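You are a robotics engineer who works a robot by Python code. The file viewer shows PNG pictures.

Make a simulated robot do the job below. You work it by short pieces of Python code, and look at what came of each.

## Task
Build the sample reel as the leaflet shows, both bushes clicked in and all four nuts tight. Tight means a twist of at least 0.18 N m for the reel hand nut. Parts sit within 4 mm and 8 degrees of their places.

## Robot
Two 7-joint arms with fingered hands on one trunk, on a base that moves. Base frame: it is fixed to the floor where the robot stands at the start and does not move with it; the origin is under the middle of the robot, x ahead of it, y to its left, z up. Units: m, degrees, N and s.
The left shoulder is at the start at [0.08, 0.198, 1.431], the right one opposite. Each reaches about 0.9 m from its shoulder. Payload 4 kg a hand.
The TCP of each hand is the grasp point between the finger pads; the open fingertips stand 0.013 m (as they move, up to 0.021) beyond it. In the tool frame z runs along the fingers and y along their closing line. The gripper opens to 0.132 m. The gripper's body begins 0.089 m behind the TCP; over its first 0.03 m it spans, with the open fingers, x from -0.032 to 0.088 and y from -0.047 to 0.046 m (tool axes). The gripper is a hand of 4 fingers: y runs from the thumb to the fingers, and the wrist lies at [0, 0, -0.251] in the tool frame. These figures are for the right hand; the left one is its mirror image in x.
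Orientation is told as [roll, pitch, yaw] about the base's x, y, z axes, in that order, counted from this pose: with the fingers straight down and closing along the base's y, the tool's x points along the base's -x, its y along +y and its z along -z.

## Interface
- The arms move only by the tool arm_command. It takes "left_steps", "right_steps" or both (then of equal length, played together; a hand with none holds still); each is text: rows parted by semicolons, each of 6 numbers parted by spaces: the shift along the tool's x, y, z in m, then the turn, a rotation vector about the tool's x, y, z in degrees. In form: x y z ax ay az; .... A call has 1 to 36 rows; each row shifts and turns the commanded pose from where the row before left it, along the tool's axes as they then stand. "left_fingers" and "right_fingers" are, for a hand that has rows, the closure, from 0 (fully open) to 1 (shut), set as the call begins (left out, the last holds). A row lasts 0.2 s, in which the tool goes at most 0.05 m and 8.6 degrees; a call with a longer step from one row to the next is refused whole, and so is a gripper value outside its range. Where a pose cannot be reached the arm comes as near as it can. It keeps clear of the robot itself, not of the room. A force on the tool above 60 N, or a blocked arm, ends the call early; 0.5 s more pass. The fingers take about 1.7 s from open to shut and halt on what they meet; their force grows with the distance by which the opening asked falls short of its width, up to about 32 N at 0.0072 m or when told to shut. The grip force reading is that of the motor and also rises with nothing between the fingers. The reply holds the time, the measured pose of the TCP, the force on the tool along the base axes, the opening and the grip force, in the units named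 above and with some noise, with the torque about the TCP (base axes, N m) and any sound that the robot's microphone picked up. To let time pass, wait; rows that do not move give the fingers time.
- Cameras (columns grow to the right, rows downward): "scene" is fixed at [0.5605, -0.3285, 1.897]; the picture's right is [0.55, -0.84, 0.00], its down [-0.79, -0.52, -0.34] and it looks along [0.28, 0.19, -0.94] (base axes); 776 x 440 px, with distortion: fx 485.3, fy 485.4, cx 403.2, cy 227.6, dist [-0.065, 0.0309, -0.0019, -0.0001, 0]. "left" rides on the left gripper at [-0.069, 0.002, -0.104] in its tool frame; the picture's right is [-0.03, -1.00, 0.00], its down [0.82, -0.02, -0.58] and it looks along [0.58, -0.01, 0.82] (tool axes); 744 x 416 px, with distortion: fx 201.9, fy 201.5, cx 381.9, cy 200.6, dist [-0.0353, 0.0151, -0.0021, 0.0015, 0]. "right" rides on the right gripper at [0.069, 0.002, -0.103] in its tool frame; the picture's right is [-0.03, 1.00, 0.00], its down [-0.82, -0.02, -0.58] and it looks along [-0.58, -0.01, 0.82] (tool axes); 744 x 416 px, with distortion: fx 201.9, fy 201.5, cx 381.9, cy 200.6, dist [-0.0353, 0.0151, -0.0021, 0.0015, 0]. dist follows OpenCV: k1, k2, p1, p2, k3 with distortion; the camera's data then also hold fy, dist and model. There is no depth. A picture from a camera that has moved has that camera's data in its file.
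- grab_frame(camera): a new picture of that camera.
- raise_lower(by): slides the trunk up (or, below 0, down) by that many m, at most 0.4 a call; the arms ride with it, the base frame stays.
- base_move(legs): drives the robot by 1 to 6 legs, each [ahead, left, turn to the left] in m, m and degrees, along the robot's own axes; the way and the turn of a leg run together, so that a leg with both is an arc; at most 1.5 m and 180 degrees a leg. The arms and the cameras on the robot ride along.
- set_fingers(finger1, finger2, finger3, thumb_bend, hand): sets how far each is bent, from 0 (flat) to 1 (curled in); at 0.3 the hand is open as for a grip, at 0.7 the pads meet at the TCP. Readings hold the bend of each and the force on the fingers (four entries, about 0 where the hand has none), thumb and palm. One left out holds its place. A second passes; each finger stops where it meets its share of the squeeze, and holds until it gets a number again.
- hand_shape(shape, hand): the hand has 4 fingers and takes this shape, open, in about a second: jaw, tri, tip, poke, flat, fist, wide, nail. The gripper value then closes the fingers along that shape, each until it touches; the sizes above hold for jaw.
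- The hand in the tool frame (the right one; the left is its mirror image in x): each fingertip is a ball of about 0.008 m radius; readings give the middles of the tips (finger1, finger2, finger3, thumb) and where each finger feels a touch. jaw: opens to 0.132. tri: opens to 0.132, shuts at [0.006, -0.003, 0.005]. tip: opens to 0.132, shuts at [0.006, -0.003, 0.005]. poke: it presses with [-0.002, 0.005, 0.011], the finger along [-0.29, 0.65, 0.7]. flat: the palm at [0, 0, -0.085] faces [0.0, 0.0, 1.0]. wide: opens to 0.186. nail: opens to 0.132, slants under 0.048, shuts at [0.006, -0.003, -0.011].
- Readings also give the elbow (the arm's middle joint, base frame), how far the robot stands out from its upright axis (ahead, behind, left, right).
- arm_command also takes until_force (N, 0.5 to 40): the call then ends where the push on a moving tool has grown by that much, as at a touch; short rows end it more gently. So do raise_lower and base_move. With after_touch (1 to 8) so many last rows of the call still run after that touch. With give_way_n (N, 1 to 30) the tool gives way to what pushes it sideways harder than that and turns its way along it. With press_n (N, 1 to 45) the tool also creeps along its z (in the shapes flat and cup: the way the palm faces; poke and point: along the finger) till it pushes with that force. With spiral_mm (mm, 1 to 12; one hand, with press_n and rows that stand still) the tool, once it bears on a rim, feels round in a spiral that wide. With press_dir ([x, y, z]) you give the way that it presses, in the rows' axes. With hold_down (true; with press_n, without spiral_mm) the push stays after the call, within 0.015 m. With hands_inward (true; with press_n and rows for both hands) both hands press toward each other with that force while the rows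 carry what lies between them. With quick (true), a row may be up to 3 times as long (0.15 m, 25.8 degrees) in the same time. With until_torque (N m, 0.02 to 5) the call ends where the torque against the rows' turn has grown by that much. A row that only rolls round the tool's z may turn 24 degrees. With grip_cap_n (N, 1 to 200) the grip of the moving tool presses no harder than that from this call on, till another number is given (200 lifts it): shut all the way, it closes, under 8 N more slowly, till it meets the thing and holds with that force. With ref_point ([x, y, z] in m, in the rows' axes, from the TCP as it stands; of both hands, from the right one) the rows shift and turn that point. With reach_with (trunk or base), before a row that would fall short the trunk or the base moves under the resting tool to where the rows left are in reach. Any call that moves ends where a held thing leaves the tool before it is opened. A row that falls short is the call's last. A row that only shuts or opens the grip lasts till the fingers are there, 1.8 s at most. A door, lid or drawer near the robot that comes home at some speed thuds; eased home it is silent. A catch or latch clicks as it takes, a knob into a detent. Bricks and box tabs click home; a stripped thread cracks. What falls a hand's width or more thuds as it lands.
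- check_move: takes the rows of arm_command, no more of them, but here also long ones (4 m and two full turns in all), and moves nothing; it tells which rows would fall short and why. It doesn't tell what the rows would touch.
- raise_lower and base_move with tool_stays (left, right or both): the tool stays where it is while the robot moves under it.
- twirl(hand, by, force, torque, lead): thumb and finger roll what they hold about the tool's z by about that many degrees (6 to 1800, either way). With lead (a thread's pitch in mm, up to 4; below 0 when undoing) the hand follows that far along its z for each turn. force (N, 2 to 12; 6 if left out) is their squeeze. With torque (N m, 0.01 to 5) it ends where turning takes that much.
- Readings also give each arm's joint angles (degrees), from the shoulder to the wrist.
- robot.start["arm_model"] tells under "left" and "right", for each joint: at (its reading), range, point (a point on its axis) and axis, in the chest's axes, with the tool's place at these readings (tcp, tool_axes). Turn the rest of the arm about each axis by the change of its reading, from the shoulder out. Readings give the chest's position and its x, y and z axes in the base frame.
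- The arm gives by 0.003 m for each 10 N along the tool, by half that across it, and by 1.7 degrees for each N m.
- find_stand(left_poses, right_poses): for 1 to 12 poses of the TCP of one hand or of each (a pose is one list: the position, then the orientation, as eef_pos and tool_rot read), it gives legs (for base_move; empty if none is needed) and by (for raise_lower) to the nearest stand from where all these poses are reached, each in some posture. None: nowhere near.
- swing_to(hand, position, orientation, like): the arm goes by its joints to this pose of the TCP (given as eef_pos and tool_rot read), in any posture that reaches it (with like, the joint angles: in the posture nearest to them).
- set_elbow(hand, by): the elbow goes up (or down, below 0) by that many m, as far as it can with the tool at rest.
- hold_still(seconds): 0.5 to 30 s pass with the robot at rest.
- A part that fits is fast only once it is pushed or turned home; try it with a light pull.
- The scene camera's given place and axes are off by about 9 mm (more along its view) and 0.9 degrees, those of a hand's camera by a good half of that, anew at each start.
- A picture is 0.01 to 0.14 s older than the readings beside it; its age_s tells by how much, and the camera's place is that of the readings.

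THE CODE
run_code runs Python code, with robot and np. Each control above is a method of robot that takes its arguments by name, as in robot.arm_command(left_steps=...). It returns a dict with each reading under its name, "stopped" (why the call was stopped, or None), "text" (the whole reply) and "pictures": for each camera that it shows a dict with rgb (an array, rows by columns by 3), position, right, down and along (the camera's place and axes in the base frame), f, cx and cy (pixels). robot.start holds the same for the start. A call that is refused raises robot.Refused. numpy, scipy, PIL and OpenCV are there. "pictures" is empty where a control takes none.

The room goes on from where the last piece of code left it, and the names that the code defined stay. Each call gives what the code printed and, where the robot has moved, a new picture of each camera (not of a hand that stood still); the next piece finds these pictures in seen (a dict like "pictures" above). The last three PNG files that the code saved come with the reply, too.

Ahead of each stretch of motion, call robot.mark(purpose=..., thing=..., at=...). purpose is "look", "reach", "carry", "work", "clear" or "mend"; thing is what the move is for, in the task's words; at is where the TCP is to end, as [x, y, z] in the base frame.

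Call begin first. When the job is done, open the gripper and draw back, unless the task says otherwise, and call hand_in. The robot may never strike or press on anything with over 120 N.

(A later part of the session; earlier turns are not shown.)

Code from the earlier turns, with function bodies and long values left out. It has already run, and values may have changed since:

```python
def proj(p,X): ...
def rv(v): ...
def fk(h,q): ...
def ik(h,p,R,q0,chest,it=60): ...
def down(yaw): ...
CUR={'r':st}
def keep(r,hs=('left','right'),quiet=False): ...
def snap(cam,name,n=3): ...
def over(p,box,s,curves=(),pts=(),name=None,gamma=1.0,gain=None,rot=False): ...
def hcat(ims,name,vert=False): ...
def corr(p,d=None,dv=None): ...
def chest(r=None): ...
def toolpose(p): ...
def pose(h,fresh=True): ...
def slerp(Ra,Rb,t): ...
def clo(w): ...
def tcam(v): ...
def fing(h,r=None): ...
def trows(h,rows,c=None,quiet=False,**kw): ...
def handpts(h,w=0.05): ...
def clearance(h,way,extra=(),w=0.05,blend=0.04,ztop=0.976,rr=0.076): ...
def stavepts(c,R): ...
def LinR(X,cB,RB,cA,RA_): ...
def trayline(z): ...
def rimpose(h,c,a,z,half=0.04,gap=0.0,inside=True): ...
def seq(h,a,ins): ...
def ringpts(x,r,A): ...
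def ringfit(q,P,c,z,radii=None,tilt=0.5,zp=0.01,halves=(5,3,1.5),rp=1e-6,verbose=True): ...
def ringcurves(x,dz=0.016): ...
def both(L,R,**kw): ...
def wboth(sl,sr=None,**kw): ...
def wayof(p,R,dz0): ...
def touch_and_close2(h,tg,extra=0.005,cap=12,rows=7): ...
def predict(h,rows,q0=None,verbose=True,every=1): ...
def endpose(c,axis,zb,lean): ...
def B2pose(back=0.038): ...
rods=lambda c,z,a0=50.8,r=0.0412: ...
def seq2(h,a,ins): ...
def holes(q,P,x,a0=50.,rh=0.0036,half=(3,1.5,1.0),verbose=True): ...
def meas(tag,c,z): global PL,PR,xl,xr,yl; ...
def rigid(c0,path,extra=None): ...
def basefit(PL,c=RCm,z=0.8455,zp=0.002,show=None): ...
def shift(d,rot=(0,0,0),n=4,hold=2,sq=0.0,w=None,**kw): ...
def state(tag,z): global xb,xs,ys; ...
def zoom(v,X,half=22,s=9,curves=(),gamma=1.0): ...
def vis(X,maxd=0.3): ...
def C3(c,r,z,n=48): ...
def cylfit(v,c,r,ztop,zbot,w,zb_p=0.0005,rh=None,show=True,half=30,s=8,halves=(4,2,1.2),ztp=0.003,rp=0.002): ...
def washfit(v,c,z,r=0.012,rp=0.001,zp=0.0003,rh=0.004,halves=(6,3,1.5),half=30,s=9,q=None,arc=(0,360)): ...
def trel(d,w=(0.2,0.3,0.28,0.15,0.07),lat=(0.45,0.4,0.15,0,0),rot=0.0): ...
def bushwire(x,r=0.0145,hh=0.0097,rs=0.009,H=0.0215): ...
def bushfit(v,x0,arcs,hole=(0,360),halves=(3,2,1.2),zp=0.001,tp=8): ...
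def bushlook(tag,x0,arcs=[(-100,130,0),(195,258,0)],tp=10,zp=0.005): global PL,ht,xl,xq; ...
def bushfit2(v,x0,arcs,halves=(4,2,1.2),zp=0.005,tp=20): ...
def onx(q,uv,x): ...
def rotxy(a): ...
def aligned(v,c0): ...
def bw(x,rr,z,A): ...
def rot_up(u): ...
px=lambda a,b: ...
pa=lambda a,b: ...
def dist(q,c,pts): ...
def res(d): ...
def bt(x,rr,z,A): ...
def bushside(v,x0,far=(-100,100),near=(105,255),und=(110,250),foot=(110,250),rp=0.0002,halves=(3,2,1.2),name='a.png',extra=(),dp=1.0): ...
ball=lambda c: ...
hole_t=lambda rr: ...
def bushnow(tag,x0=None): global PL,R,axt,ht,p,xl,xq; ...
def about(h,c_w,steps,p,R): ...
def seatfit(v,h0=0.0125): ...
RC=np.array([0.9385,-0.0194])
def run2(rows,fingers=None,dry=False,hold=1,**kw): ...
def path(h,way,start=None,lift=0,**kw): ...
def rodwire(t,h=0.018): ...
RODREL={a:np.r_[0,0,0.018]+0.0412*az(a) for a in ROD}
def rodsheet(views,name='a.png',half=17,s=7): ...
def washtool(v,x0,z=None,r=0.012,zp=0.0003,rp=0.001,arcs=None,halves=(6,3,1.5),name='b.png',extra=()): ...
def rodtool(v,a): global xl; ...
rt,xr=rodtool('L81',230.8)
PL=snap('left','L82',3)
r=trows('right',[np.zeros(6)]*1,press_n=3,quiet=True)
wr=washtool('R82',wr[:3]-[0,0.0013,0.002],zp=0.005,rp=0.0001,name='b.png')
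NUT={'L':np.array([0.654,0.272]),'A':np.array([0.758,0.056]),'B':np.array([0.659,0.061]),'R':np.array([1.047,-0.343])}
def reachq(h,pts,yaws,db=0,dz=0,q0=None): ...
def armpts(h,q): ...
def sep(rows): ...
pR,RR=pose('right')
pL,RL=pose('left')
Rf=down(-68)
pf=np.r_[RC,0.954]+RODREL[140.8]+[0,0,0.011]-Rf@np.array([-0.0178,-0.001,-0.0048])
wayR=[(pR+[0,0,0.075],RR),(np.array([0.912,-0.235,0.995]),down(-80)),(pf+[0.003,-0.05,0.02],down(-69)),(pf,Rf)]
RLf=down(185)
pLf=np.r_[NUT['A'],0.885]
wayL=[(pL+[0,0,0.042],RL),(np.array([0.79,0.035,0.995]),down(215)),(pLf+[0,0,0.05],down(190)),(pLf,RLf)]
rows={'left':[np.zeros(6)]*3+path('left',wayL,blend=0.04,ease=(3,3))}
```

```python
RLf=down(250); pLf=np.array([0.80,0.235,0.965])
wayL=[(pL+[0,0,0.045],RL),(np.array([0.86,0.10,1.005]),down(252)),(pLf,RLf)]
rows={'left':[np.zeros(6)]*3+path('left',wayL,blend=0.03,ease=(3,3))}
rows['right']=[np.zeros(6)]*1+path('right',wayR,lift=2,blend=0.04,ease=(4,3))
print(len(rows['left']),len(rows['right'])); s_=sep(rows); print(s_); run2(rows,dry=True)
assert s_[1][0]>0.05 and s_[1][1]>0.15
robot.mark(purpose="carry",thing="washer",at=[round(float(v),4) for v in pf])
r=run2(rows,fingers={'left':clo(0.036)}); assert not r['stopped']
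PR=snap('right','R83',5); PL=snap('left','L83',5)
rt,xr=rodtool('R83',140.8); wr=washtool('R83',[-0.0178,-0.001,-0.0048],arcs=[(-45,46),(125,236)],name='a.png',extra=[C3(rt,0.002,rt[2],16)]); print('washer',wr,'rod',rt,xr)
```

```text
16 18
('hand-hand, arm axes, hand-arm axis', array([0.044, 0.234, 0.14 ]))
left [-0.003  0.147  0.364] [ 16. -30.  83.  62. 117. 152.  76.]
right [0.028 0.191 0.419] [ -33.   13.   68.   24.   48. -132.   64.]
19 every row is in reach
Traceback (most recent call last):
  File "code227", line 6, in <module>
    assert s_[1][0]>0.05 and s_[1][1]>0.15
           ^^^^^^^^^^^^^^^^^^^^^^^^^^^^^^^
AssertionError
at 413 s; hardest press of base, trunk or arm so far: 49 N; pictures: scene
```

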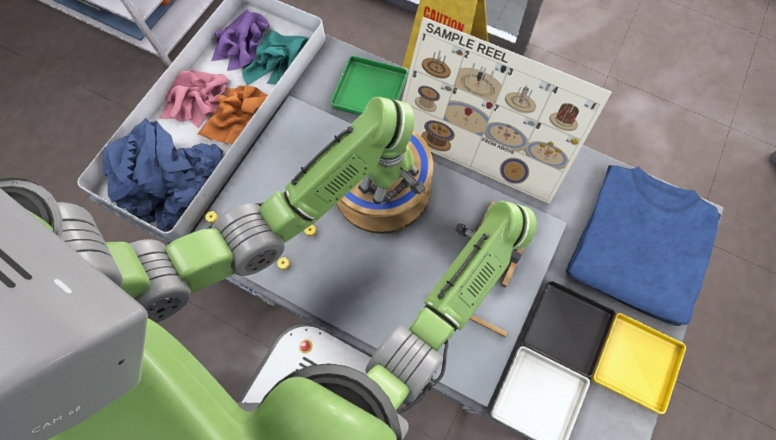

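```python
RLf=down(215); pLf=np.array([0.815,0.235,0.955])
wayL=[(pL+[0,0,0.045],RL),(np.array([0.865,0.11,1.003]),down(235)),(pLf,RLf)]
rows={'left':[np.zeros(6)]*3+path('left',wayL,blend=0.03,ease=(3,3))}
rows['right']=[np.zeros(6)]*2+path('right',wayR,lift=2,blend=0.04,ease=(4,3))
print(len(rows['left']),len(rows['right'])); s_=sep(rows); print(s_); run2(rows,dry=True)
assert s_[1][0]>0.055 and s_[1][1]>0.15
robot.mark(purpose="carry",thing="washer",at=[round(float(v),4) for v in pf])
r=run2(rows,fingers={'left':clo(0.036)}); assert not r['stopped']
PR=snap('right','R83',5); PL=snap('left','L83',5)
rt,xr=rodtool('R83',140.8); wr=washtool('R83',[-0.0178,-0.001,-0.0048],arcs=[(-45,46),(125,236)],name='a.png',extra=[C3(rt,0.002,rt[2],16)]); print('washer',wr,'rod',rt,xr)
```

```text
16 19
('hand-hand, arm axes, hand-arm axis', array([0.078, 0.228, 0.144]))
left [0.    0.155 0.378] [ 15. -29.  86.  54. 124. 143.  48.]
right [0.028 0.191 0.419] [ -33.   13.   68.   24.   48. -132.   64.]
20 every row is in reach
t=418.8 stopped: None
  L [0.8159, 0.235, 0.957] [0.0, 0.4, -145.2] F [-0.2, -0.1, -0.1] M [0.02, 0.01, 0.02] w 0.0358 g 0.1 q [14.9, -28.6, 84.2, 55.6, 123.1, 143.9, 47.9] chest z 1.3446
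  R [0.9019, 0.0255, 0.9764] [0.0, 0.0, -68.1] F [-0.6, -0.2, -0.4] M [-0.02, -0.01, -0.01] w 0.0056 g 5.1 q [-32.4, 12.6, 67.6, 24.3, 47.9, -131.5, 63.4] chest z 1.3446
  * right_touch : [None, [-0.0184, 0.011, -0.0045], [-0.0183, -0.0124, -0.0039], None]
  * hardest press of base, trunk or arm so far : 49 N
  * stops so far : 1
fit [-0.0174  0.0002 -0.0048  0.0119  0.0039] n 59 med px 0.10
washer [-0.0174  0.0002 -0.0048  0.0119  0.0039] rod [-0.0195 -0.0028  0.0036] [ 0.9383 -0.0205  0.9562  0.07    0.0952  0.0883  0.1041]
at 419 s; hardest press of base, trunk or arm so far: 49 N; pictures: scene, right, left, a.png
```

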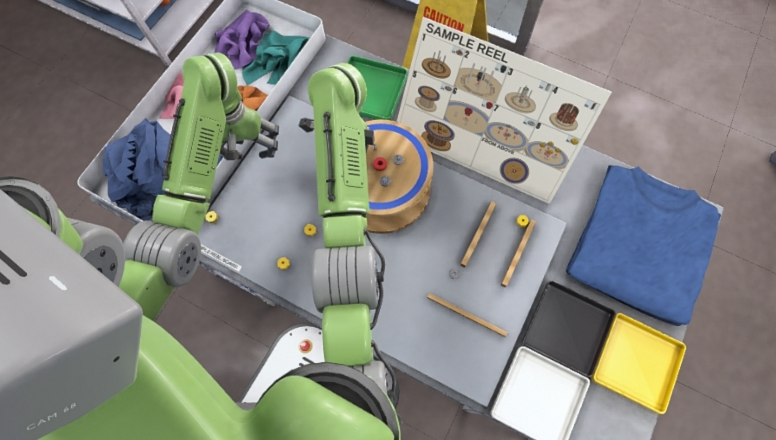

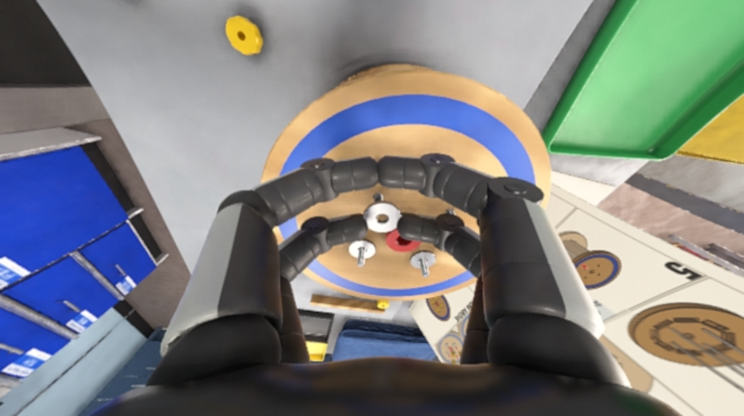

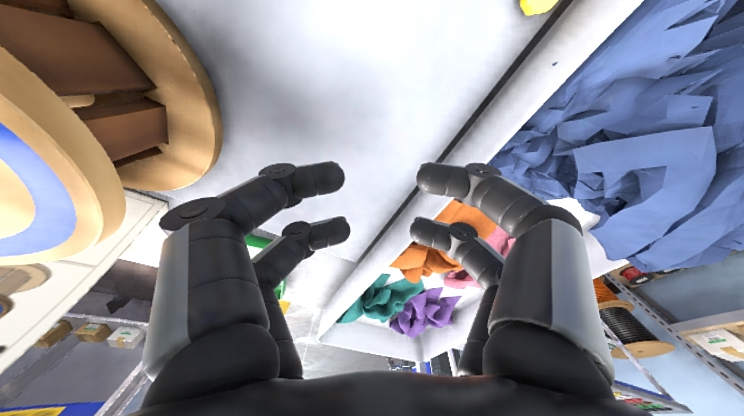

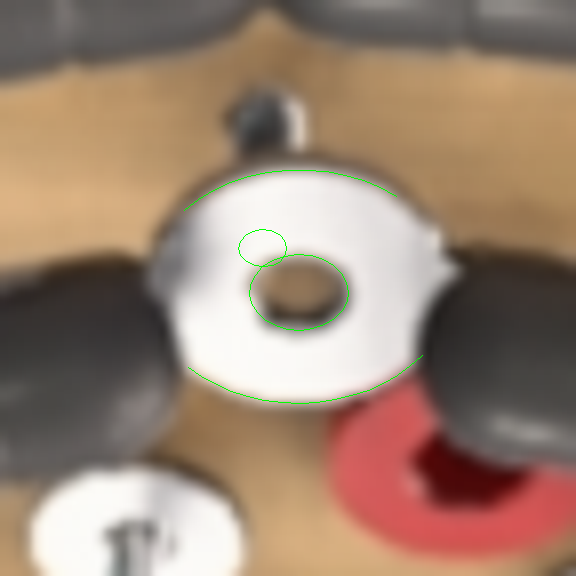

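```python
SL=dict(w=(0.05,0.15,0.35,0.3,0.15),lat=(0.55,0.4,0.05,0,0))
r=trows('right',trel([-0.0021,-0.0028,0.008],**SL)+[np.zeros(6)]*2); assert not r['stopped']
PR=snap('right','R84',5)
rt,xr=rodtool('R84',140.8); wr=washtool('R84',wr,arcs=[(-45,46),(125,236)],name='a.png',extra=[C3(rt,0.002,rt[2],16)]); print('washer',wr,'rod',rt)
```

```text
t=420.4 stopped: None
  R [0.8996, 0.0208, 0.9682] [0.0, 0.0, -68.1] F [-0.4, 1.4, -0.8] M [-0.01, -0.01, 0.02] w 0.0056 g 5.1 q [-32.2, 11.1, 67.6, 25.2, 47.3, -130.6, 62.6] chest z 1.3446
  * right_mean force : [0.04, 0.57, 0.08]
  * right_touch : [None, [-0.0165, 0.0111, -0.0043], [-0.0174, -0.0117, -0.0033], None]
  * hardest press of base, trunk or arm so far : 49 N
  * stops so far : 1
fit [-0.0174  0.0004 -0.0048  0.0116  0.0038] n 59 med px 0.09
washer [-0.0174  0.0004 -0.0048  0.0116  0.0038] rod [-0.0169  0.0004 -0.0045]
at 420 s; hardest press of base, trunk or arm so far: 49 N; pictures: scene, right, a.png
```

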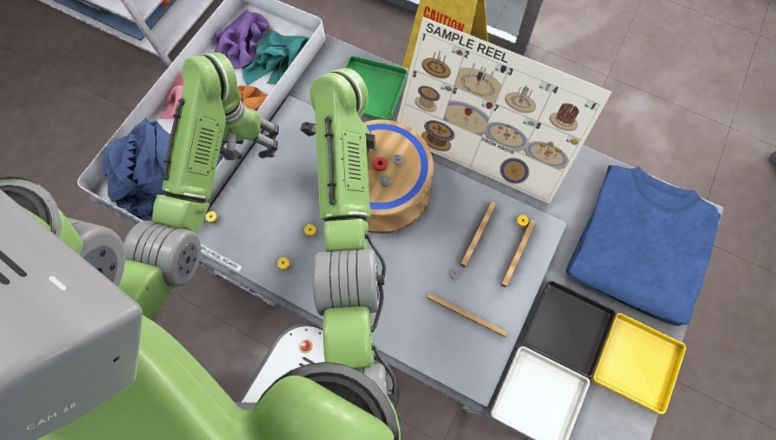

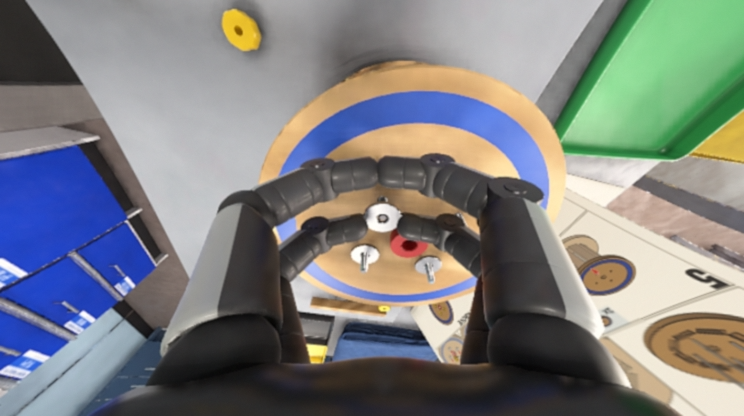

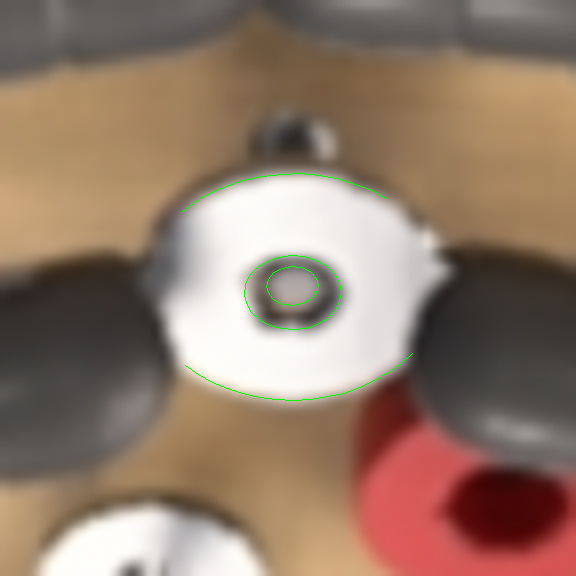

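```python
r=trows('right',trel([0.0003,0,0.0158],w=(0.15,0.25,0.3,0.2,0.1))); assert not r['stopped']
PR=snap('right','R85',3); over(corr(PR),(300,140,460,290),5,name='a.png')
x4,im=washfit('R81',[0.853,-0.2735],0.8358,zp=0.0005,half=45,s=6); im.save('b.png'); W4=x4[:3].copy(); print(W4)
pR,RR=pose('right'); Rf=down(5.5); pf=W4+[0,0,0.020]-Rf@np.array([-0.018,0,-0.0045])
wayR=[(pR+[0,0,0.045],RR),(np.array([0.875,-0.16,0.995]),down(-28)),(pf+[0,0,0.07],down(0)),(pf,Rf)]
rows={'right':[np.zeros(6)]*3+path('right',wayR,blend=0.035,ease=(3,3))}
print(clearance('right',wayR,w=0.034,rr=0.116,ztop=0.93)); run2(rows,dry=True); predict('right',rows['right'],every=3)
```

```text
t=421.9 stopped: None
  R [0.9, 0.0221, 0.9527] [0.0, -0.1, -68.1] F [0.5, 0.8, 0.0] M [0.0, 0.04, 0.02] w 0.0056 g 5.6 q [-32.2, 10.9, 65.5, 26.0, 45.7, -128.2, 61.0] chest z 1.3446
  * right_touch : [None, [-0.0171, 0.0109, -0.0043], [-0.0181, -0.0106, -0.004], None]
  * hardest press of base, trunk or arm so far : 49 N
  * stops so far : 1
fit [ 0.8524 -0.273   0.8358  0.012   0.0042] n 74 med px 0.21
[ 0.8524 -0.273   0.8358]
(np.float64(0.0135), np.float64(0.8383))
right [-0.006  0.115  0.341] [   3.  -24.   49.   80.   50. -134.  -44.]
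19 every row is in reach
1 [ -32.   11.   66.   26.   46. -128.   61.] j3 [ 0.105 -0.18  -0.165] j4 [ 0.251 -0.089 -0.169] wrist dist 0.510 err 0.000
4 [ -32.   11.   67.   25.   47. -130.   62.] j3 [ 0.106 -0.18  -0.165] j4 [ 0.251 -0.089 -0.164] wrist dist 0.509 err 0.000
7 [ -28.    0.   80.   29.   54. -140.   53.] j3 [ 0.079 -0.197 -0.168] j4 [ 0.231 -0.117 -0.162] wrist dist 0.473 err 0.000
10 [ -17.  -17.   87.   43.   61. -149.   27.] j3 [ 0.031 -0.212 -0.16 ] j4 [ 0.193 -0.162 -0.184] wrist dist 0.415 err 0.000
13 [  -5.  -29.   78.   64.   62. -150.   -5.] j3 [-0.002 -0.204 -0.147] j4 [ 0.149 -0.191 -0.228] wrist dist 0.364 err 0.000
16 [   3.  -26.   55.   80.   53. -139.  -38.] j3 [ 0.006 -0.193 -0.151] j4 [ 0.118 -0.199 -0.281] wrist dist 0.341 err 0.000
at 422 s; hardest press of base, trunk or arm so far: 49 N; pictures: scene, right, a.png, b.png
```

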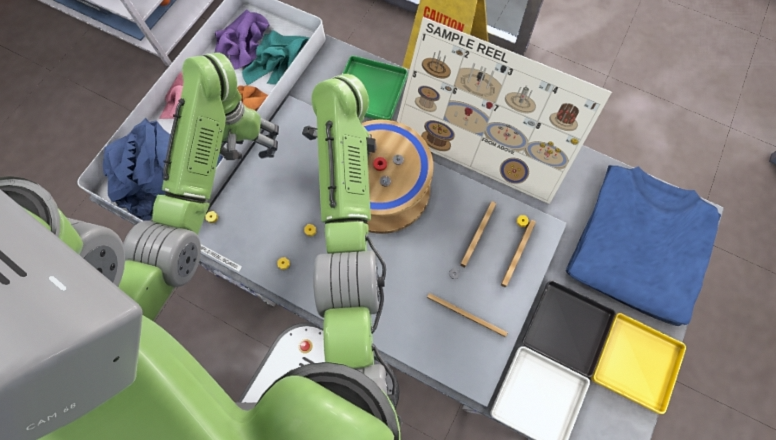

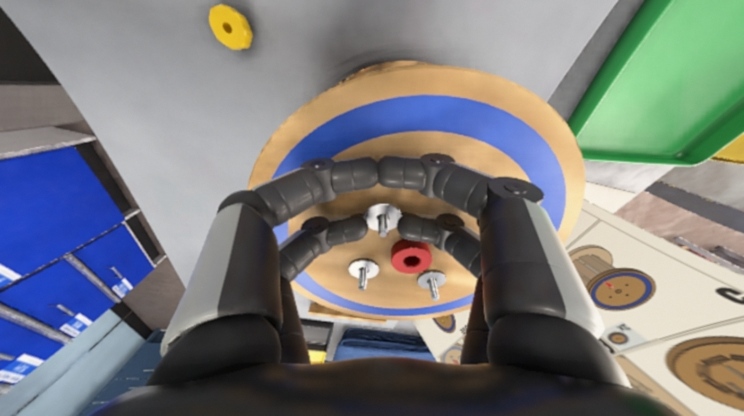

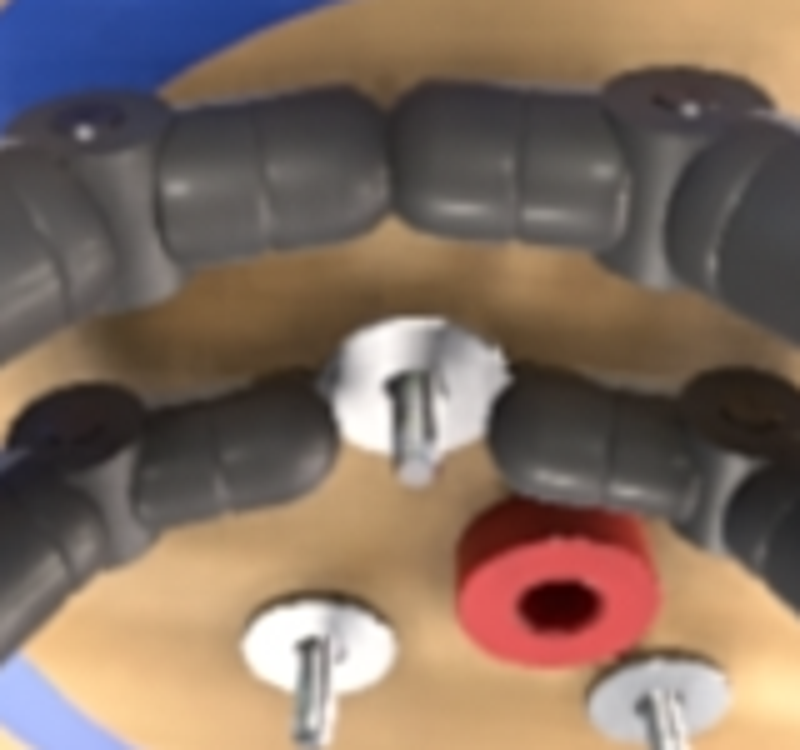

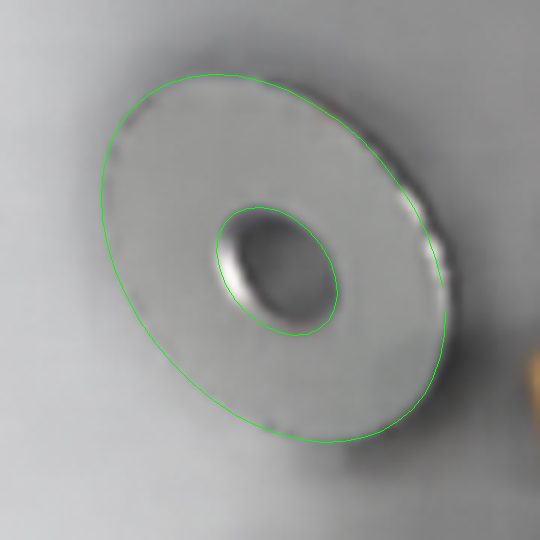

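```python
wayR=[(pR+[0,0,0.042],RR),(np.array([0.895,-0.19,0.988]),down(-25)),(np.array([0.85,-0.268,0.895]),down(0)),(pf,Rf)]
rows={'right':[np.zeros(6)]*3+path('right',wayR,blend=0.035,ease=(3,3))}
c_=clearance('right',wayR,w=0.034,rr=0.116,ztop=0.939,blend=0.035); print(c_); print(predict('right',rows['right'],verbose=False)[0]); assert c_[0]>0.003
robot.mark(purpose="reach",thing="washer",at=[round(float(v),4) for v in pf-[0,0,0.02]])
r=run2(rows,fingers={'right':clo(0.034)}); assert not r['stopped']
PR=snap('right','R86',5); p,R=toolpose(PR); wr=washtool('R86',R.T@(W4-p),zp=0.005,rp=0.0001,name='b.png'); print(wr,p+R@wr[:3])
```

```text
(np.float64(0.0044), np.float64(0.8383))
[0.008 0.115 0.341]
t=426.8 stopped: None
  R [0.834, -0.2758, 0.8512] [0.3, 0.0, 5.5] F [-0.8, -0.3, -0.4] M [0.0, -0.02, 0.01] w 0.0334 g 0.0 q [3.2, -26.8, 55.7, 75.7, 48.6, -132.0, -45.1] chest z 1.3408
  * hardest press of base, trunk or arm so far : 49 N
  * stops so far : 1
fit [-0.0205  0.0009  0.018   0.012   0.0038] n 82 med px 0.11
[-0.0205  0.0009  0.018   0.012   0.0038] [ 0.8543 -0.2729  0.8339]
at 427 s; hardest press of base, trunk or arm so far: 49 N; pictures: scene, right, b.png
```

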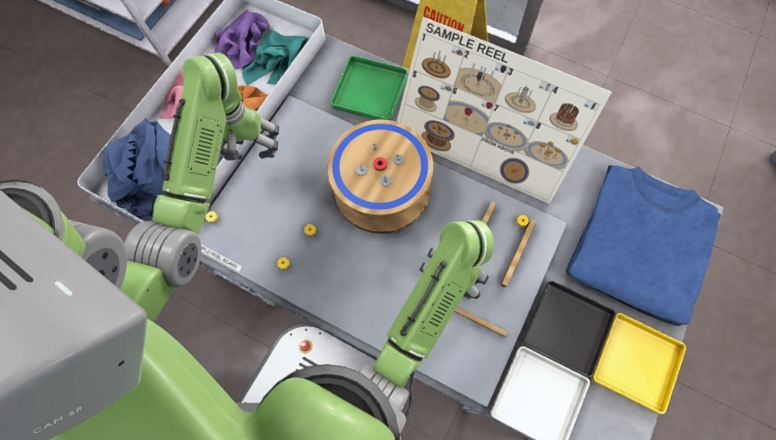

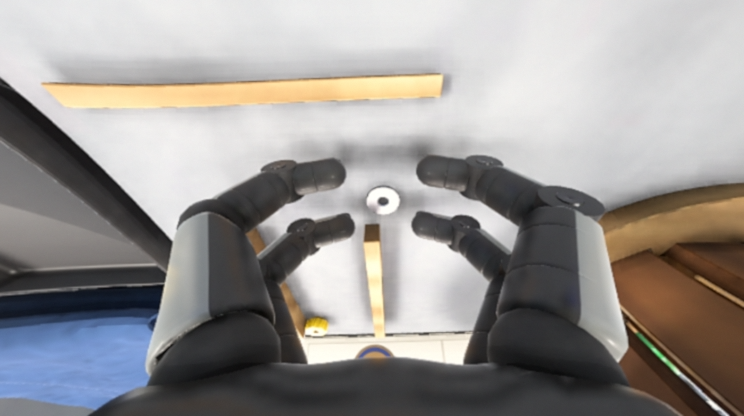

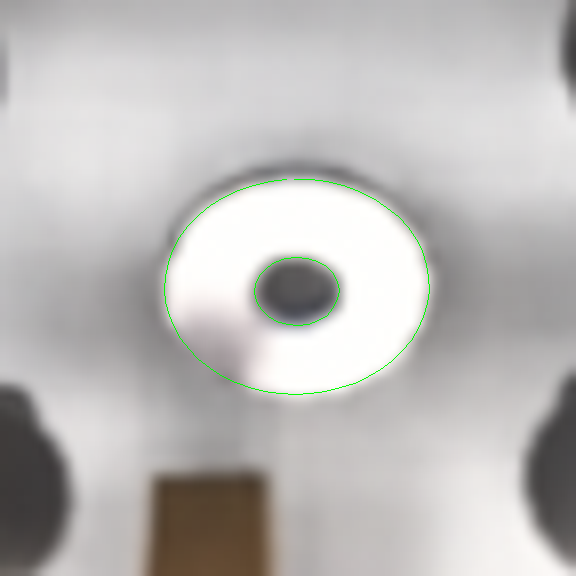

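```python
r=trows('right',trel([-0.0018,0.0008,0.0205]),quiet=True); assert not r['stopped']
r=trows('right',[np.array([0,0,0.001,0,0,0]),np.zeros(6)],press_n=3); assert not r['stopped']
PR=snap('right','R87',3); wr=washtool('R87',[-0.018,0,-0.0048],zp=0.005,rp=0.0001,name='b.png'); print(wr,r['right_contact_force'])
assert abs(wr[0]+0.018)<0.002 and abs(wr[1])<0.003 and wr[2]<-0.003
r=trows('right',[np.zeros(6)]*7,c=1.0,press_n=3,grip_cap_n=5)
```

```text
t=429.6 stopped: None
  R [0.8362, -0.2731, 0.8298] [0.2, 0.0, 5.3] F [-0.7, 0.7, 2.6] M [0.02, -0.06, 0.0] w 0.0335 g 0.0 q [2.9, -24.9, 51.8, 74.8, 45.4, -127.0, -48.0] chest z 1.3407
  * right_touch : [[0.0186, 0.021, -0.003], [-0.0186, 0.0214, -0.0032], [-0.0177, -0.0201, -0.002], None]
  * hardest press of base, trunk or arm so far : 49 N
  * stops so far : 1
fit [-0.0174 -0.0013 -0.0045  0.012   0.0038] n 82 med px 0.10
[-0.0174 -0.0013 -0.0045  0.012   0.0038] [-0.7, 0.7, 2.6]
t=431.7 stopped: None
  R [0.835, -0.2742, 0.8292] [0.2, 0.1, 5.3] F [0.6, -1.5, 3.7] M [-0.04, 0.06, 0.02] w 0.0072 g 0.2 q [2.8, -24.9, 51.8, 74.7, 45.3, -127.1, -47.9] chest z 1.3407
  * right_mean force : [0.32, -0.37, 3.23]
  * right_touch : [None, None, None, [0.0176, -0.0051, -0.0063]]
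  * hardest press of base, trunk or arm so far : 49 N
  * stops so far : 1
  tips [[0.0186, 0.0045, -0.0115], [-0.0182, 0.0182, -0.0112], [-0.018, -0.0182, -0.0109], [0.0178, -0.0083, -0.0109]] bend [0.76, 0.7, 0.7, 0.61] ff [0.0, 0.3, 0.0, 0.1, 4.2, 0.0]
at 432 s; hardest press of base, trunk or arm so far: 49 N; pictures: scene, right, b.png
```

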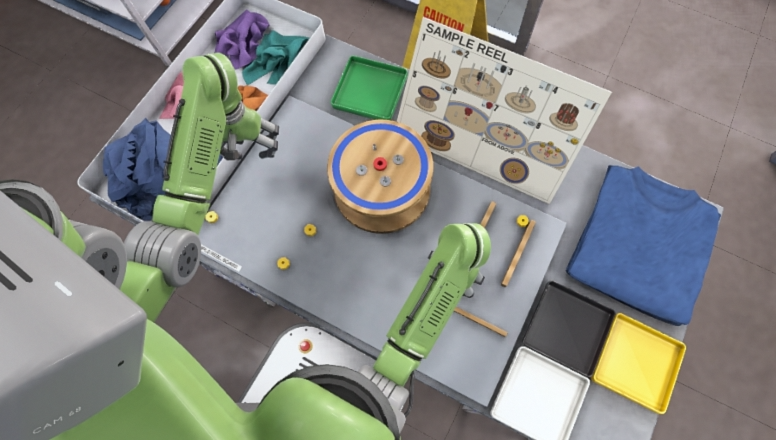

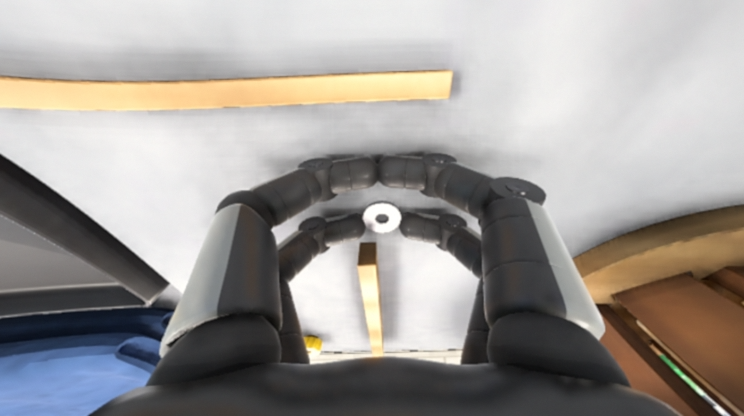

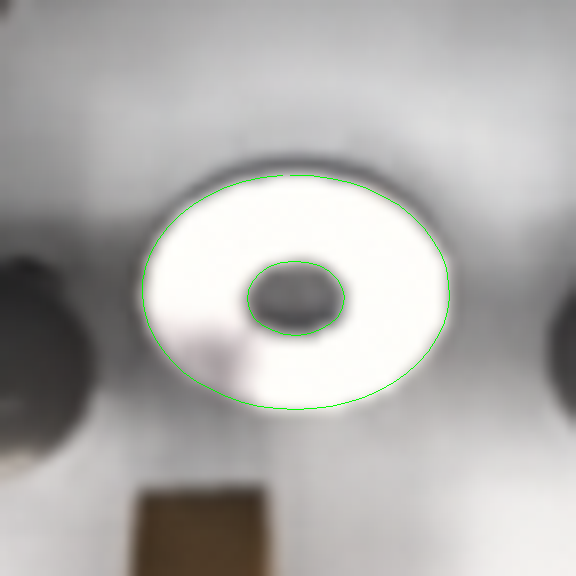

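```python
r=trows('right',[np.zeros(6)]*2,press_n=3); fing('right'); assert min(r['right_finger forces'][1:3])>2 or r['right_gripper_force']>3
pR,RR=pose('right'); Rf=down(-102); pf=np.r_[RC,0.9545]+RODREL[50.8]+[0,0,0.011]-Rf@np.array([-0.0175,0,-0.0048])
wayR=[(pR+[0.003,0,0.06],RR),(np.array([0.885,-0.235,0.985]),down(-25)),(pf+[-0.012,-0.05,0.02],down(-93)),(pf,Rf)]
rows={'right':path('right',wayR,lift=2,blend=0.04,ease=(3,3))}
c_=clearance('right',wayR,w=0.02,rr=0.116,ztop=0.939); print(c_,sep(rows)); assert c_[0]>0.003
robot.mark(purpose="carry",thing="washer",at=[round(float(v),4) for v in pf-[0,0,0.025]])
r=run2(rows); assert not r['stopped']
PR=snap('right','R88',5)
rt,xr=rodtool('R88',50.8); wr=washtool('R88',[-0.0175,0,-0.0048],arcs=[(-45,46),(125,236)],name='a.png',extra=[C3(rt,0.002,rt[2],16)]); print('washer',wr,'rod',rt,xr)
```

```text
t=432.6 stopped: None
  R [0.8347, -0.2741, 0.8294] [0.2, 0.0, 5.3] F [-1.3, 0.1, 4.0] M [0.0, -0.03, 0.01] w 0.0059 g 4.7 q [2.8, -25.0, 51.9, 74.9, 45.3, -127.0, -48.0] chest z 1.3407
  * right_mean force : [0.27, -0.81, 2.75]
  * right_touch : [None, [-0.0164, 0.0109, -0.005], [-0.0158, -0.0117, -0.0041], None]
  * hardest press of base, trunk or arm so far : 49 N
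  * stops so far : 1
  tips [[0.0178, 0.0035, -0.0112], [-0.0176, 0.0171, -0.0113], [-0.018, -0.0182, -0.0109], [0.0178, -0.0083, -0.0109]] bend [0.76, 0.71, 0.7, 0.61] ff [0.1, 5.3, 5.0, 0.0, 0.0, 0.0]
(np.float64(0.0274), np.float64(0.8217)) ('hand-hand, arm axes, hand-arm axis', array([0.114, 0.256, 0.165]))
t=438.4 stopped: None
  R [0.9675, 0.0336, 0.9741] [-0.1, 0.0, -101.9] F [-1.0, -0.9, -0.3] M [0.05, 0.0, 0.01] w 0.006 g 5.3 q [-29.0, 34.7, 53.3, 8.4, 40.3, -118.8, 86.0] chest z 1.3372
  * right_touch : [None, [-0.0173, 0.0122, -0.0046], [-0.0161, -0.0127, -0.0043], None]
  * hardest press of base, trunk or arm so far : 49 N
  * stops so far : 1
fit [-0.0167 -0.0001 -0.0048  0.0121  0.0039] n 59 med px 0.13
washer [-0.0167 -0.0001 -0.0048  0.0121  0.0039] rod [-0.022   0.001   0.0023] [ 0.9384 -0.0198  0.9551  0.1086  0.141   0.0883  0.1041]
at 438 s; hardest press of base, trunk or arm so far: 49 N; pictures: scene, right, a.png
```

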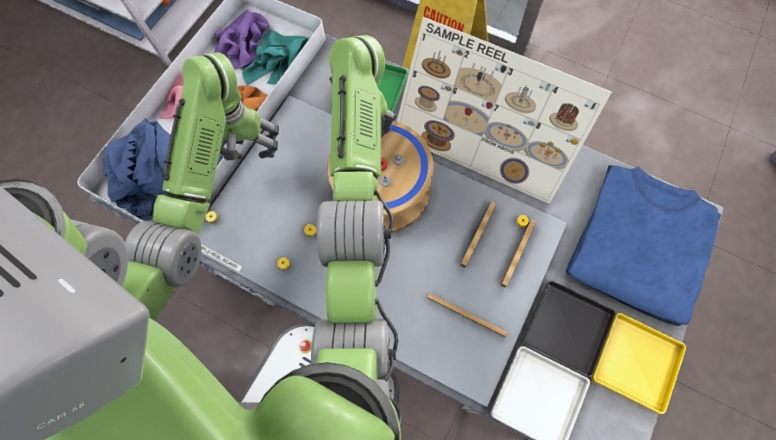

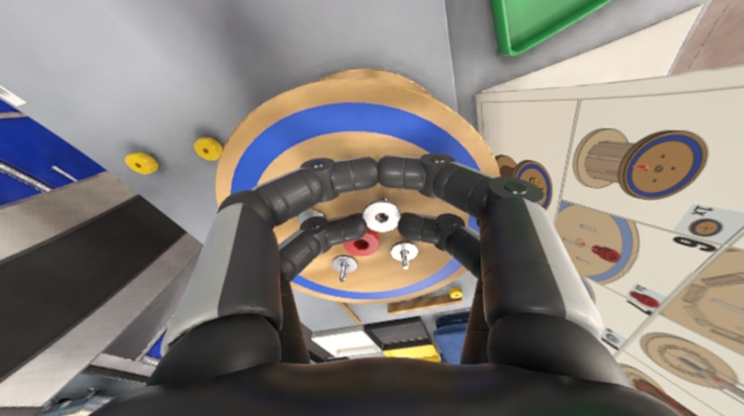

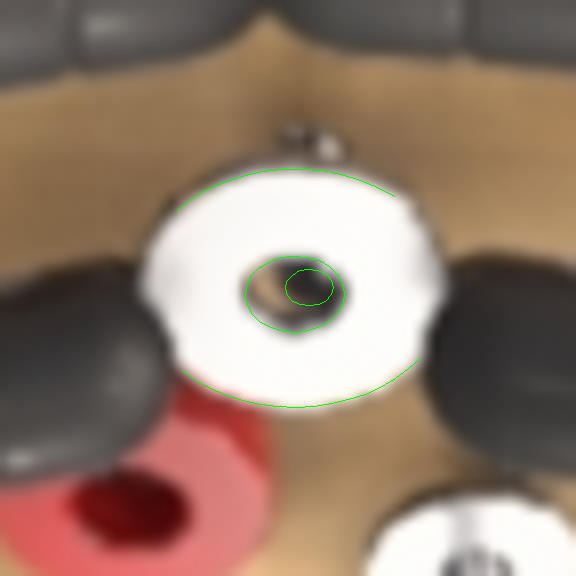

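```python
r=trows('right',trel([-0.0050,0.0011,0.0068],w=(0,0.05,0.3,0.4,0.25),lat=(0.5,0.4,0.1,0,0))+[np.zeros(6)]*2); assert not r['stopped']
PR=snap('right','R89',5)
rt,xr=rodtool('R89',50.8); wr=washtool('R89',wr,arcs=[(-45,46),(125,236)],name='a.png',extra=[C3(rt,0.002,rt[2],16)]); print('washer',wr,'rod',rt)
```

```text
t=440.4 stopped: None
  R [0.9685, 0.0263, 0.9694] [-0.1, 0.0, -101.9] F [-1.5, 0.3, 2.7] M [-0.01, 0.02, -0.01] w 0.006 g 4.8 q [-28.4, 33.2, 53.6, 10.3, 41.0, -119.9, 86.1] chest z 1.3346
  * right_mean force : [-0.53, 0.36, 0.6]
  * right_touch : [None, [-0.0167, 0.0112, -0.0038], [-0.0159, -0.0129, -0.0038], None]
  * hardest press of base, trunk or arm so far : 49 N
  * stops so far : 1
fit [-0.0165 -0.0006 -0.0048  0.0074  0.    ] n 59 med px 0.20
washer [-0.0165 -0.0006 -0.0048  0.0074  0.    ] rod [-0.0151 -0.0008 -0.0034]
at 441 s; hardest press of base, trunk or arm so far: 49 N; pictures: scene, right, a.png
```

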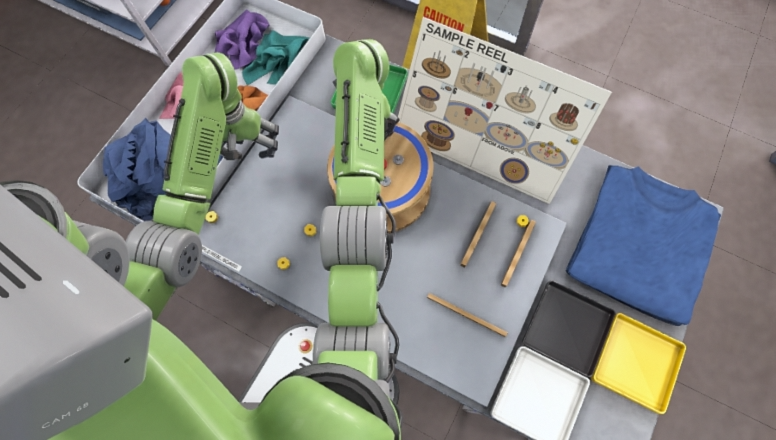

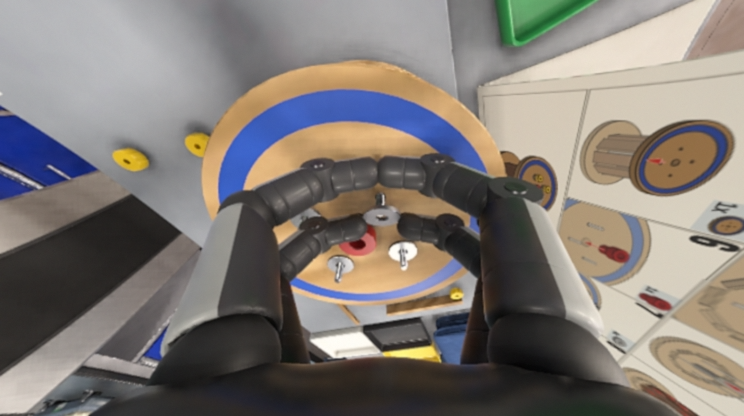

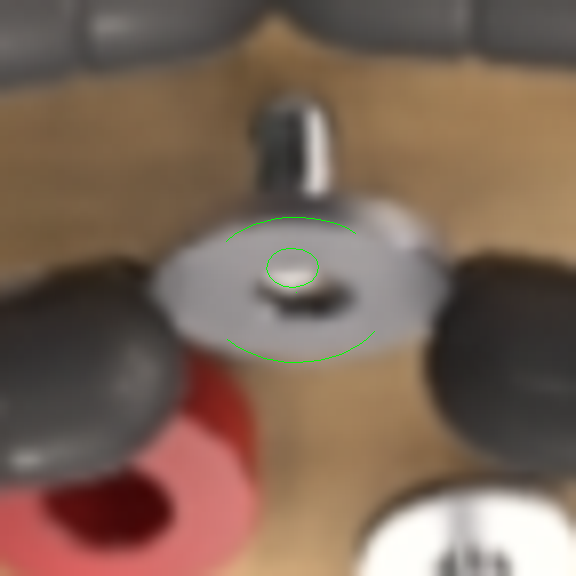

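```python
r=trows('right',[np.array([0.0007,-0.0002,0,0,0,0]),np.array([0.0007,-0.0001,0,0,0,0]),np.array([0,0,0.0005,0,0,0]),np.array([0,0,0.001,0,0,0])]+[np.zeros(6)]*2); assert not r['stopped']
PR=snap('right','R90',5); rt,xr=rodtool('R90',50.8); print(rt); qt=tcam('R90'); u=proj(qt,np.array([-0.0167,0,-0.0048]))
hcat([over(qt,(u[0]-30,u[1]-36,u[0]+30,u[1]+30),9,c_) for c_ in([C3(rt,0.002,rt[2],16)],[])],'a.png')
```

```text
t=442.3 stopped: None
  R [0.9677, 0.028, 0.9682] [-0.1, 0.0, -101.9] F [-0.4, -1.1, 0.3] M [-0.02, 0.0, 0.01] w 0.0057 g 5.0 q [-28.5, 33.0, 53.3, 11.4, 41.5, -120.8, 86.7] chest z 1.3308
  * right_mean force : [0.03, -0.19, 0.0]
  * right_touch : [None, [-0.016, 0.0112, -0.0037], [-0.0149, -0.0126, -0.0036], None]
  * hardest press of base, trunk or arm so far : 49 N
  * stops so far : 1
[-0.0162 -0.0002 -0.0045]
at 442 s; hardest press of base, trunk or arm so far: 49 N; pictures: scene, a.png
```

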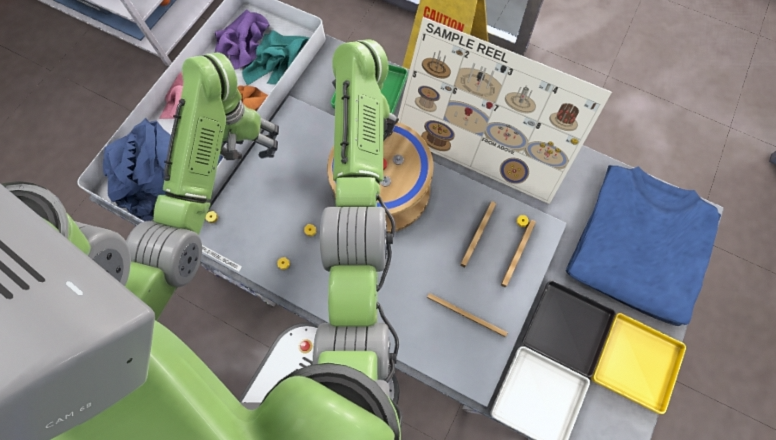

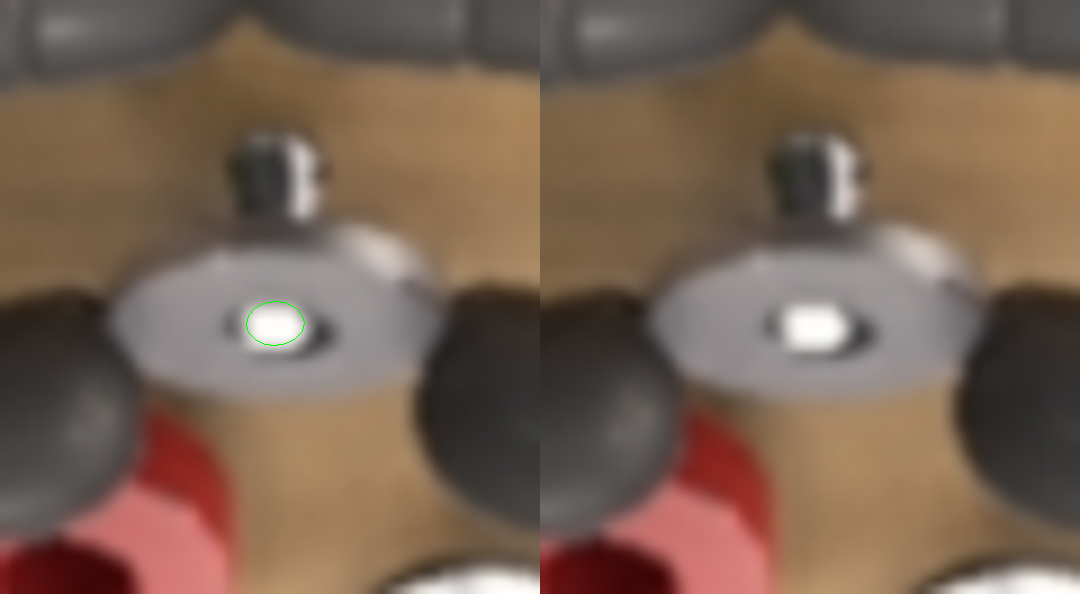

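```python
r=trows('right',trel([0.0002,-0.0002,0.0155],w=(0.08,0.14,0.22,0.26,0.2,0.1),lat=(0.5,0.5,0,0,0,0)),until_force=2.5)
PR=snap('right','R91',5); rt,xr=rodtool('R91',50.8); print(rt); qt=tcam('R91'); u=proj(qt,np.array([-0.0167,0,-0.0048]))
over(qt,(u[0]-50,u[1]-40,u[0]+50,u[1]+45),9,name='a.png')
```

```text
t=443.9 stopped: None
  R [0.9684, 0.0286, 0.9529] [-0.1, -0.1, -101.9] F [-0.8, 0.8, 0.0] M [0.01, -0.01, -0.04] w 0.0057 g 4.9 q [-28.5, 33.0, 50.6, 13.3, 40.8, -119.7, 85.9] chest z 1.3278
  * right_touch : [None, [-0.0185, 0.0108, -0.0037], [-0.0145, -0.0118, -0.0041], None]
  * hardest press of base, trunk or arm so far : 49 N
  * stops so far : 1
[-0.0169 -0.0007 -0.0205]
at 444 s; hardest press of base, trunk or arm so far: 49 N; pictures: scene, right, a.png
```

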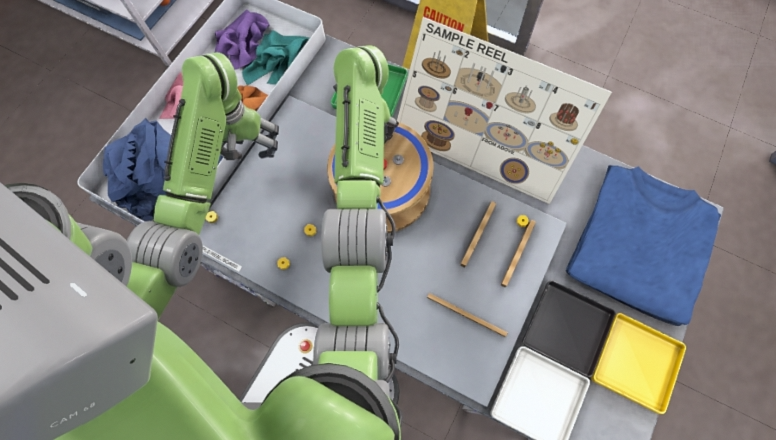

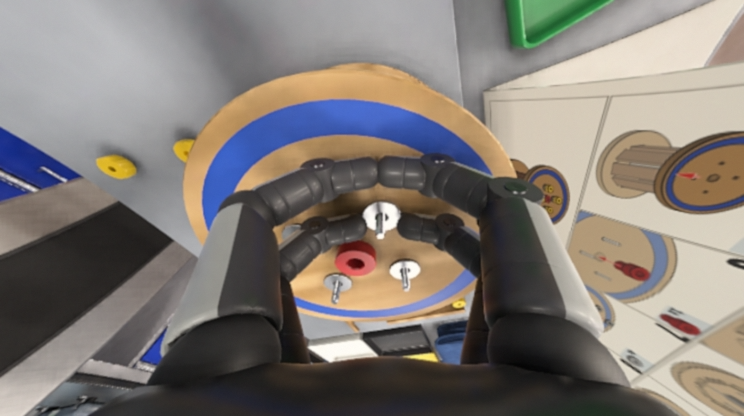

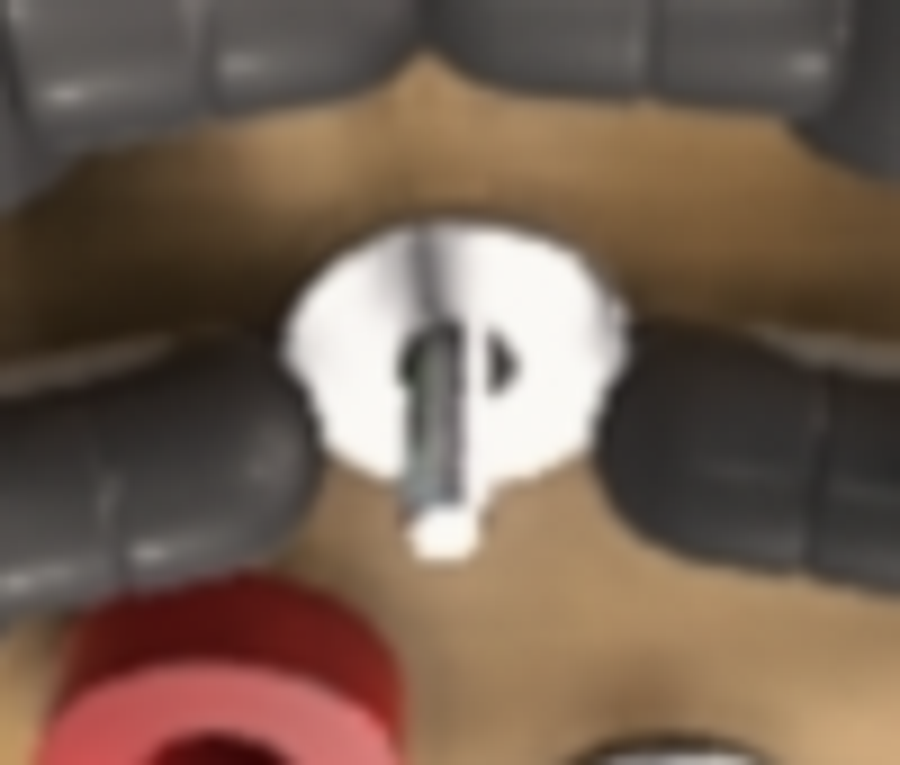

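```python
pR,RR=pose('right'); Rf=down(0); pf=np.r_[NUT['A'],0.887]
wayR=[(pR+[0,0,0.044],RR),(np.array([0.80,0.045,0.993]),down(-35)),(pf+[0.003,0,0.055],down(-5)),(pf,Rf)]
rows={'right':[np.zeros(6)]*3+path('right',wayR,blend=0.035,ease=(3,3))}
c_=clearance('right',wayR,w=0.034,rr=0.116,ztop=0.939,blend=0.035); s_=sep(rows); print(c_,s_); run2(rows,dry=True); assert c_[0]>0.003 and s_[1][0]>0.04 and s_[1][1]>0.15
robot.mark(purpose="reach",thing="nut",at=[0.758,0.056,0.847])
r=run2(rows,fingers={'right':clo(0.04)}); assert not r['stopped']
r=keep(robot.hand_shape(shape='jaw',hand='right'),hs=('right',)); fing('right')
PR=snap('right','R92',5); S=snap('scene','S16',3)
xn,im=cylfit('R92',NUT['A'],0.0135,0.8327+0.0115,0.8327,(0.5,0.5,-1),rh=0.0033,zb_p=0.002,half=35,s=11); im.save('a.png'); p,R=toolpose(PR); print(R.T@(np.r_[xn[:2],xn[3]]-p))
```

```text
(np.float64(0.006), np.float64(0.874)) ('hand-hand, arm axes, hand-arm axis', array([0.009, 0.153, 0.09 ]))
right [0.055 0.164 0.431] [ -47.  -11.   66.   49.   47. -131.   10.]
22 every row is in reach
Traceback (most recent call last):
  File "code237", line 4, in <module>
    c_=clearance('right',wayR,w=0.034,rr=0.116,ztop=0.939,blend=0.035); s_=sep(rows); print(c_,s_); run2(rows,dry=True); assert c_[0]>0.003 and s_[1][0]>0.04 and s_[1][1]>0.15
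                                                                                                                                ^^^^^^^^^^^^^^^^^^^^^^^^^^^^^^^^^^^^^^^^^^^^^^^
AssertionError
at 444 s; hardest press of base, trunk or arm so far: 49 N; pictures: scene
```

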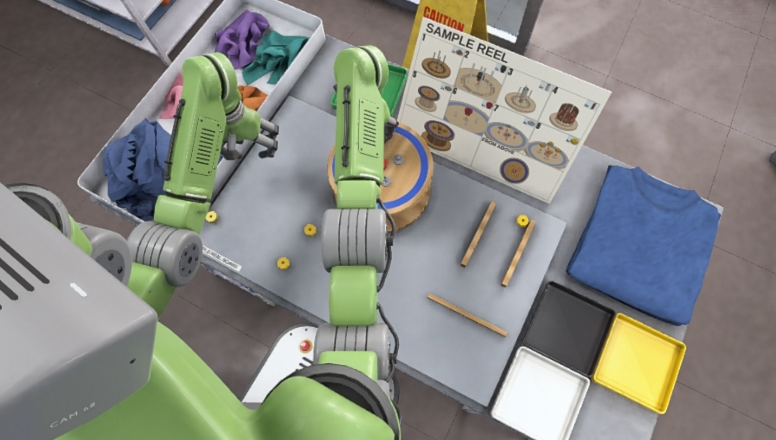

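```python
wayR=[(pR+[0,0,0.044],RR),(np.array([0.89,0.0,0.997]),down(-45)),(np.array([0.785,0.01,0.985]),down(-5)),(pf+[0.002,-0.006,0.045],down(0)),(pf,Rf)]
rows={'right':[np.zeros(6)]*3+path('right',wayR,blend=0.035,ease=(3,3))}
c_=clearance('right',wayR,w=0.034,rr=0.116,ztop=0.939,blend=0.035); s_=sep(rows); print(c_,s_); run2(rows,dry=True); assert c_[0]>0.003 and s_[1][0]>0.035 and s_[1][1]>0.15
robot.mark(purpose="reach",thing="nut",at=[0.758,0.056,0.847])
r=run2(rows,fingers={'right':clo(0.04)}); assert not r['stopped']
r=keep(robot.hand_shape(shape='jaw',hand='right'),hs=('right',)); fing('right')
PR=snap('right','R92',5); S=snap('scene','S16',3)
xn,im=cylfit('R92',NUT['A'],0.0135,0.8327+0.0115,0.8327,(0.5,0.5,-1),rh=0.0033,zb_p=0.002,half=35,s=11); im.save('a.png'); p,R=toolpose(PR); print(R.T@(np.r_[xn[:2],xn[3]]-p))
```

```text
(np.float64(0.0063), np.float64(0.874)) ('hand-hand, arm axes, hand-arm axis', array([0.055, 0.154, 0.09 ]))
right [0.044 0.164 0.419] [ -47.  -11.   65.   50.   48. -132.   10.]
24 every row is in reach
t=450.0 stopped: None
  R [0.7593, 0.0567, 0.8832] [0.1, -0.2, -0.1] F [-0.1, -1.0, -0.6] M [-0.03, 0.02, -0.02] w 0.04 g 0.0 q [-47.2, -12.1, 70.4, 44.0, 45.4, -127.8, 7.9] chest z 1.3276
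  * hardest press of base, trunk or arm so far : 49 N
  * stops so far : 1
t=450.9 stopped: None
  R [0.7594, 0.0566, 0.8834] [0.1, -0.2, -0.1] F [-0.5, 0.2, -0.3] M [0.03, -0.02, 0.01] w 0.1275 g 0.1 q [-47.2, -12.2, 70.4, 44.1, 45.4, -127.8, 7.8] chest z 1.3275
  * hardest press of base, trunk or arm so far : 49 N
  * stops so far : 1
  tips [[0.0181, 0.0727, 0.0056], [-0.0183, 0.0739, 0.0049], [-0.0183, -0.0735, 0.0049], [0.0179, -0.0736, 0.0057]] bend [0.3, 0.3, 0.3, 0.32] ff [0.0, 0.0, 0.0, 0.0, 0.0, 0.0]
fit [0.759  0.0583 0.0132 0.8431 0.8331 0.0032] n 90 med px 0.16
[0.0008 0.0031 0.0426]
at 451 s; hardest press of base, trunk or arm so far: 49 N; pictures: scene, right, a.png
```

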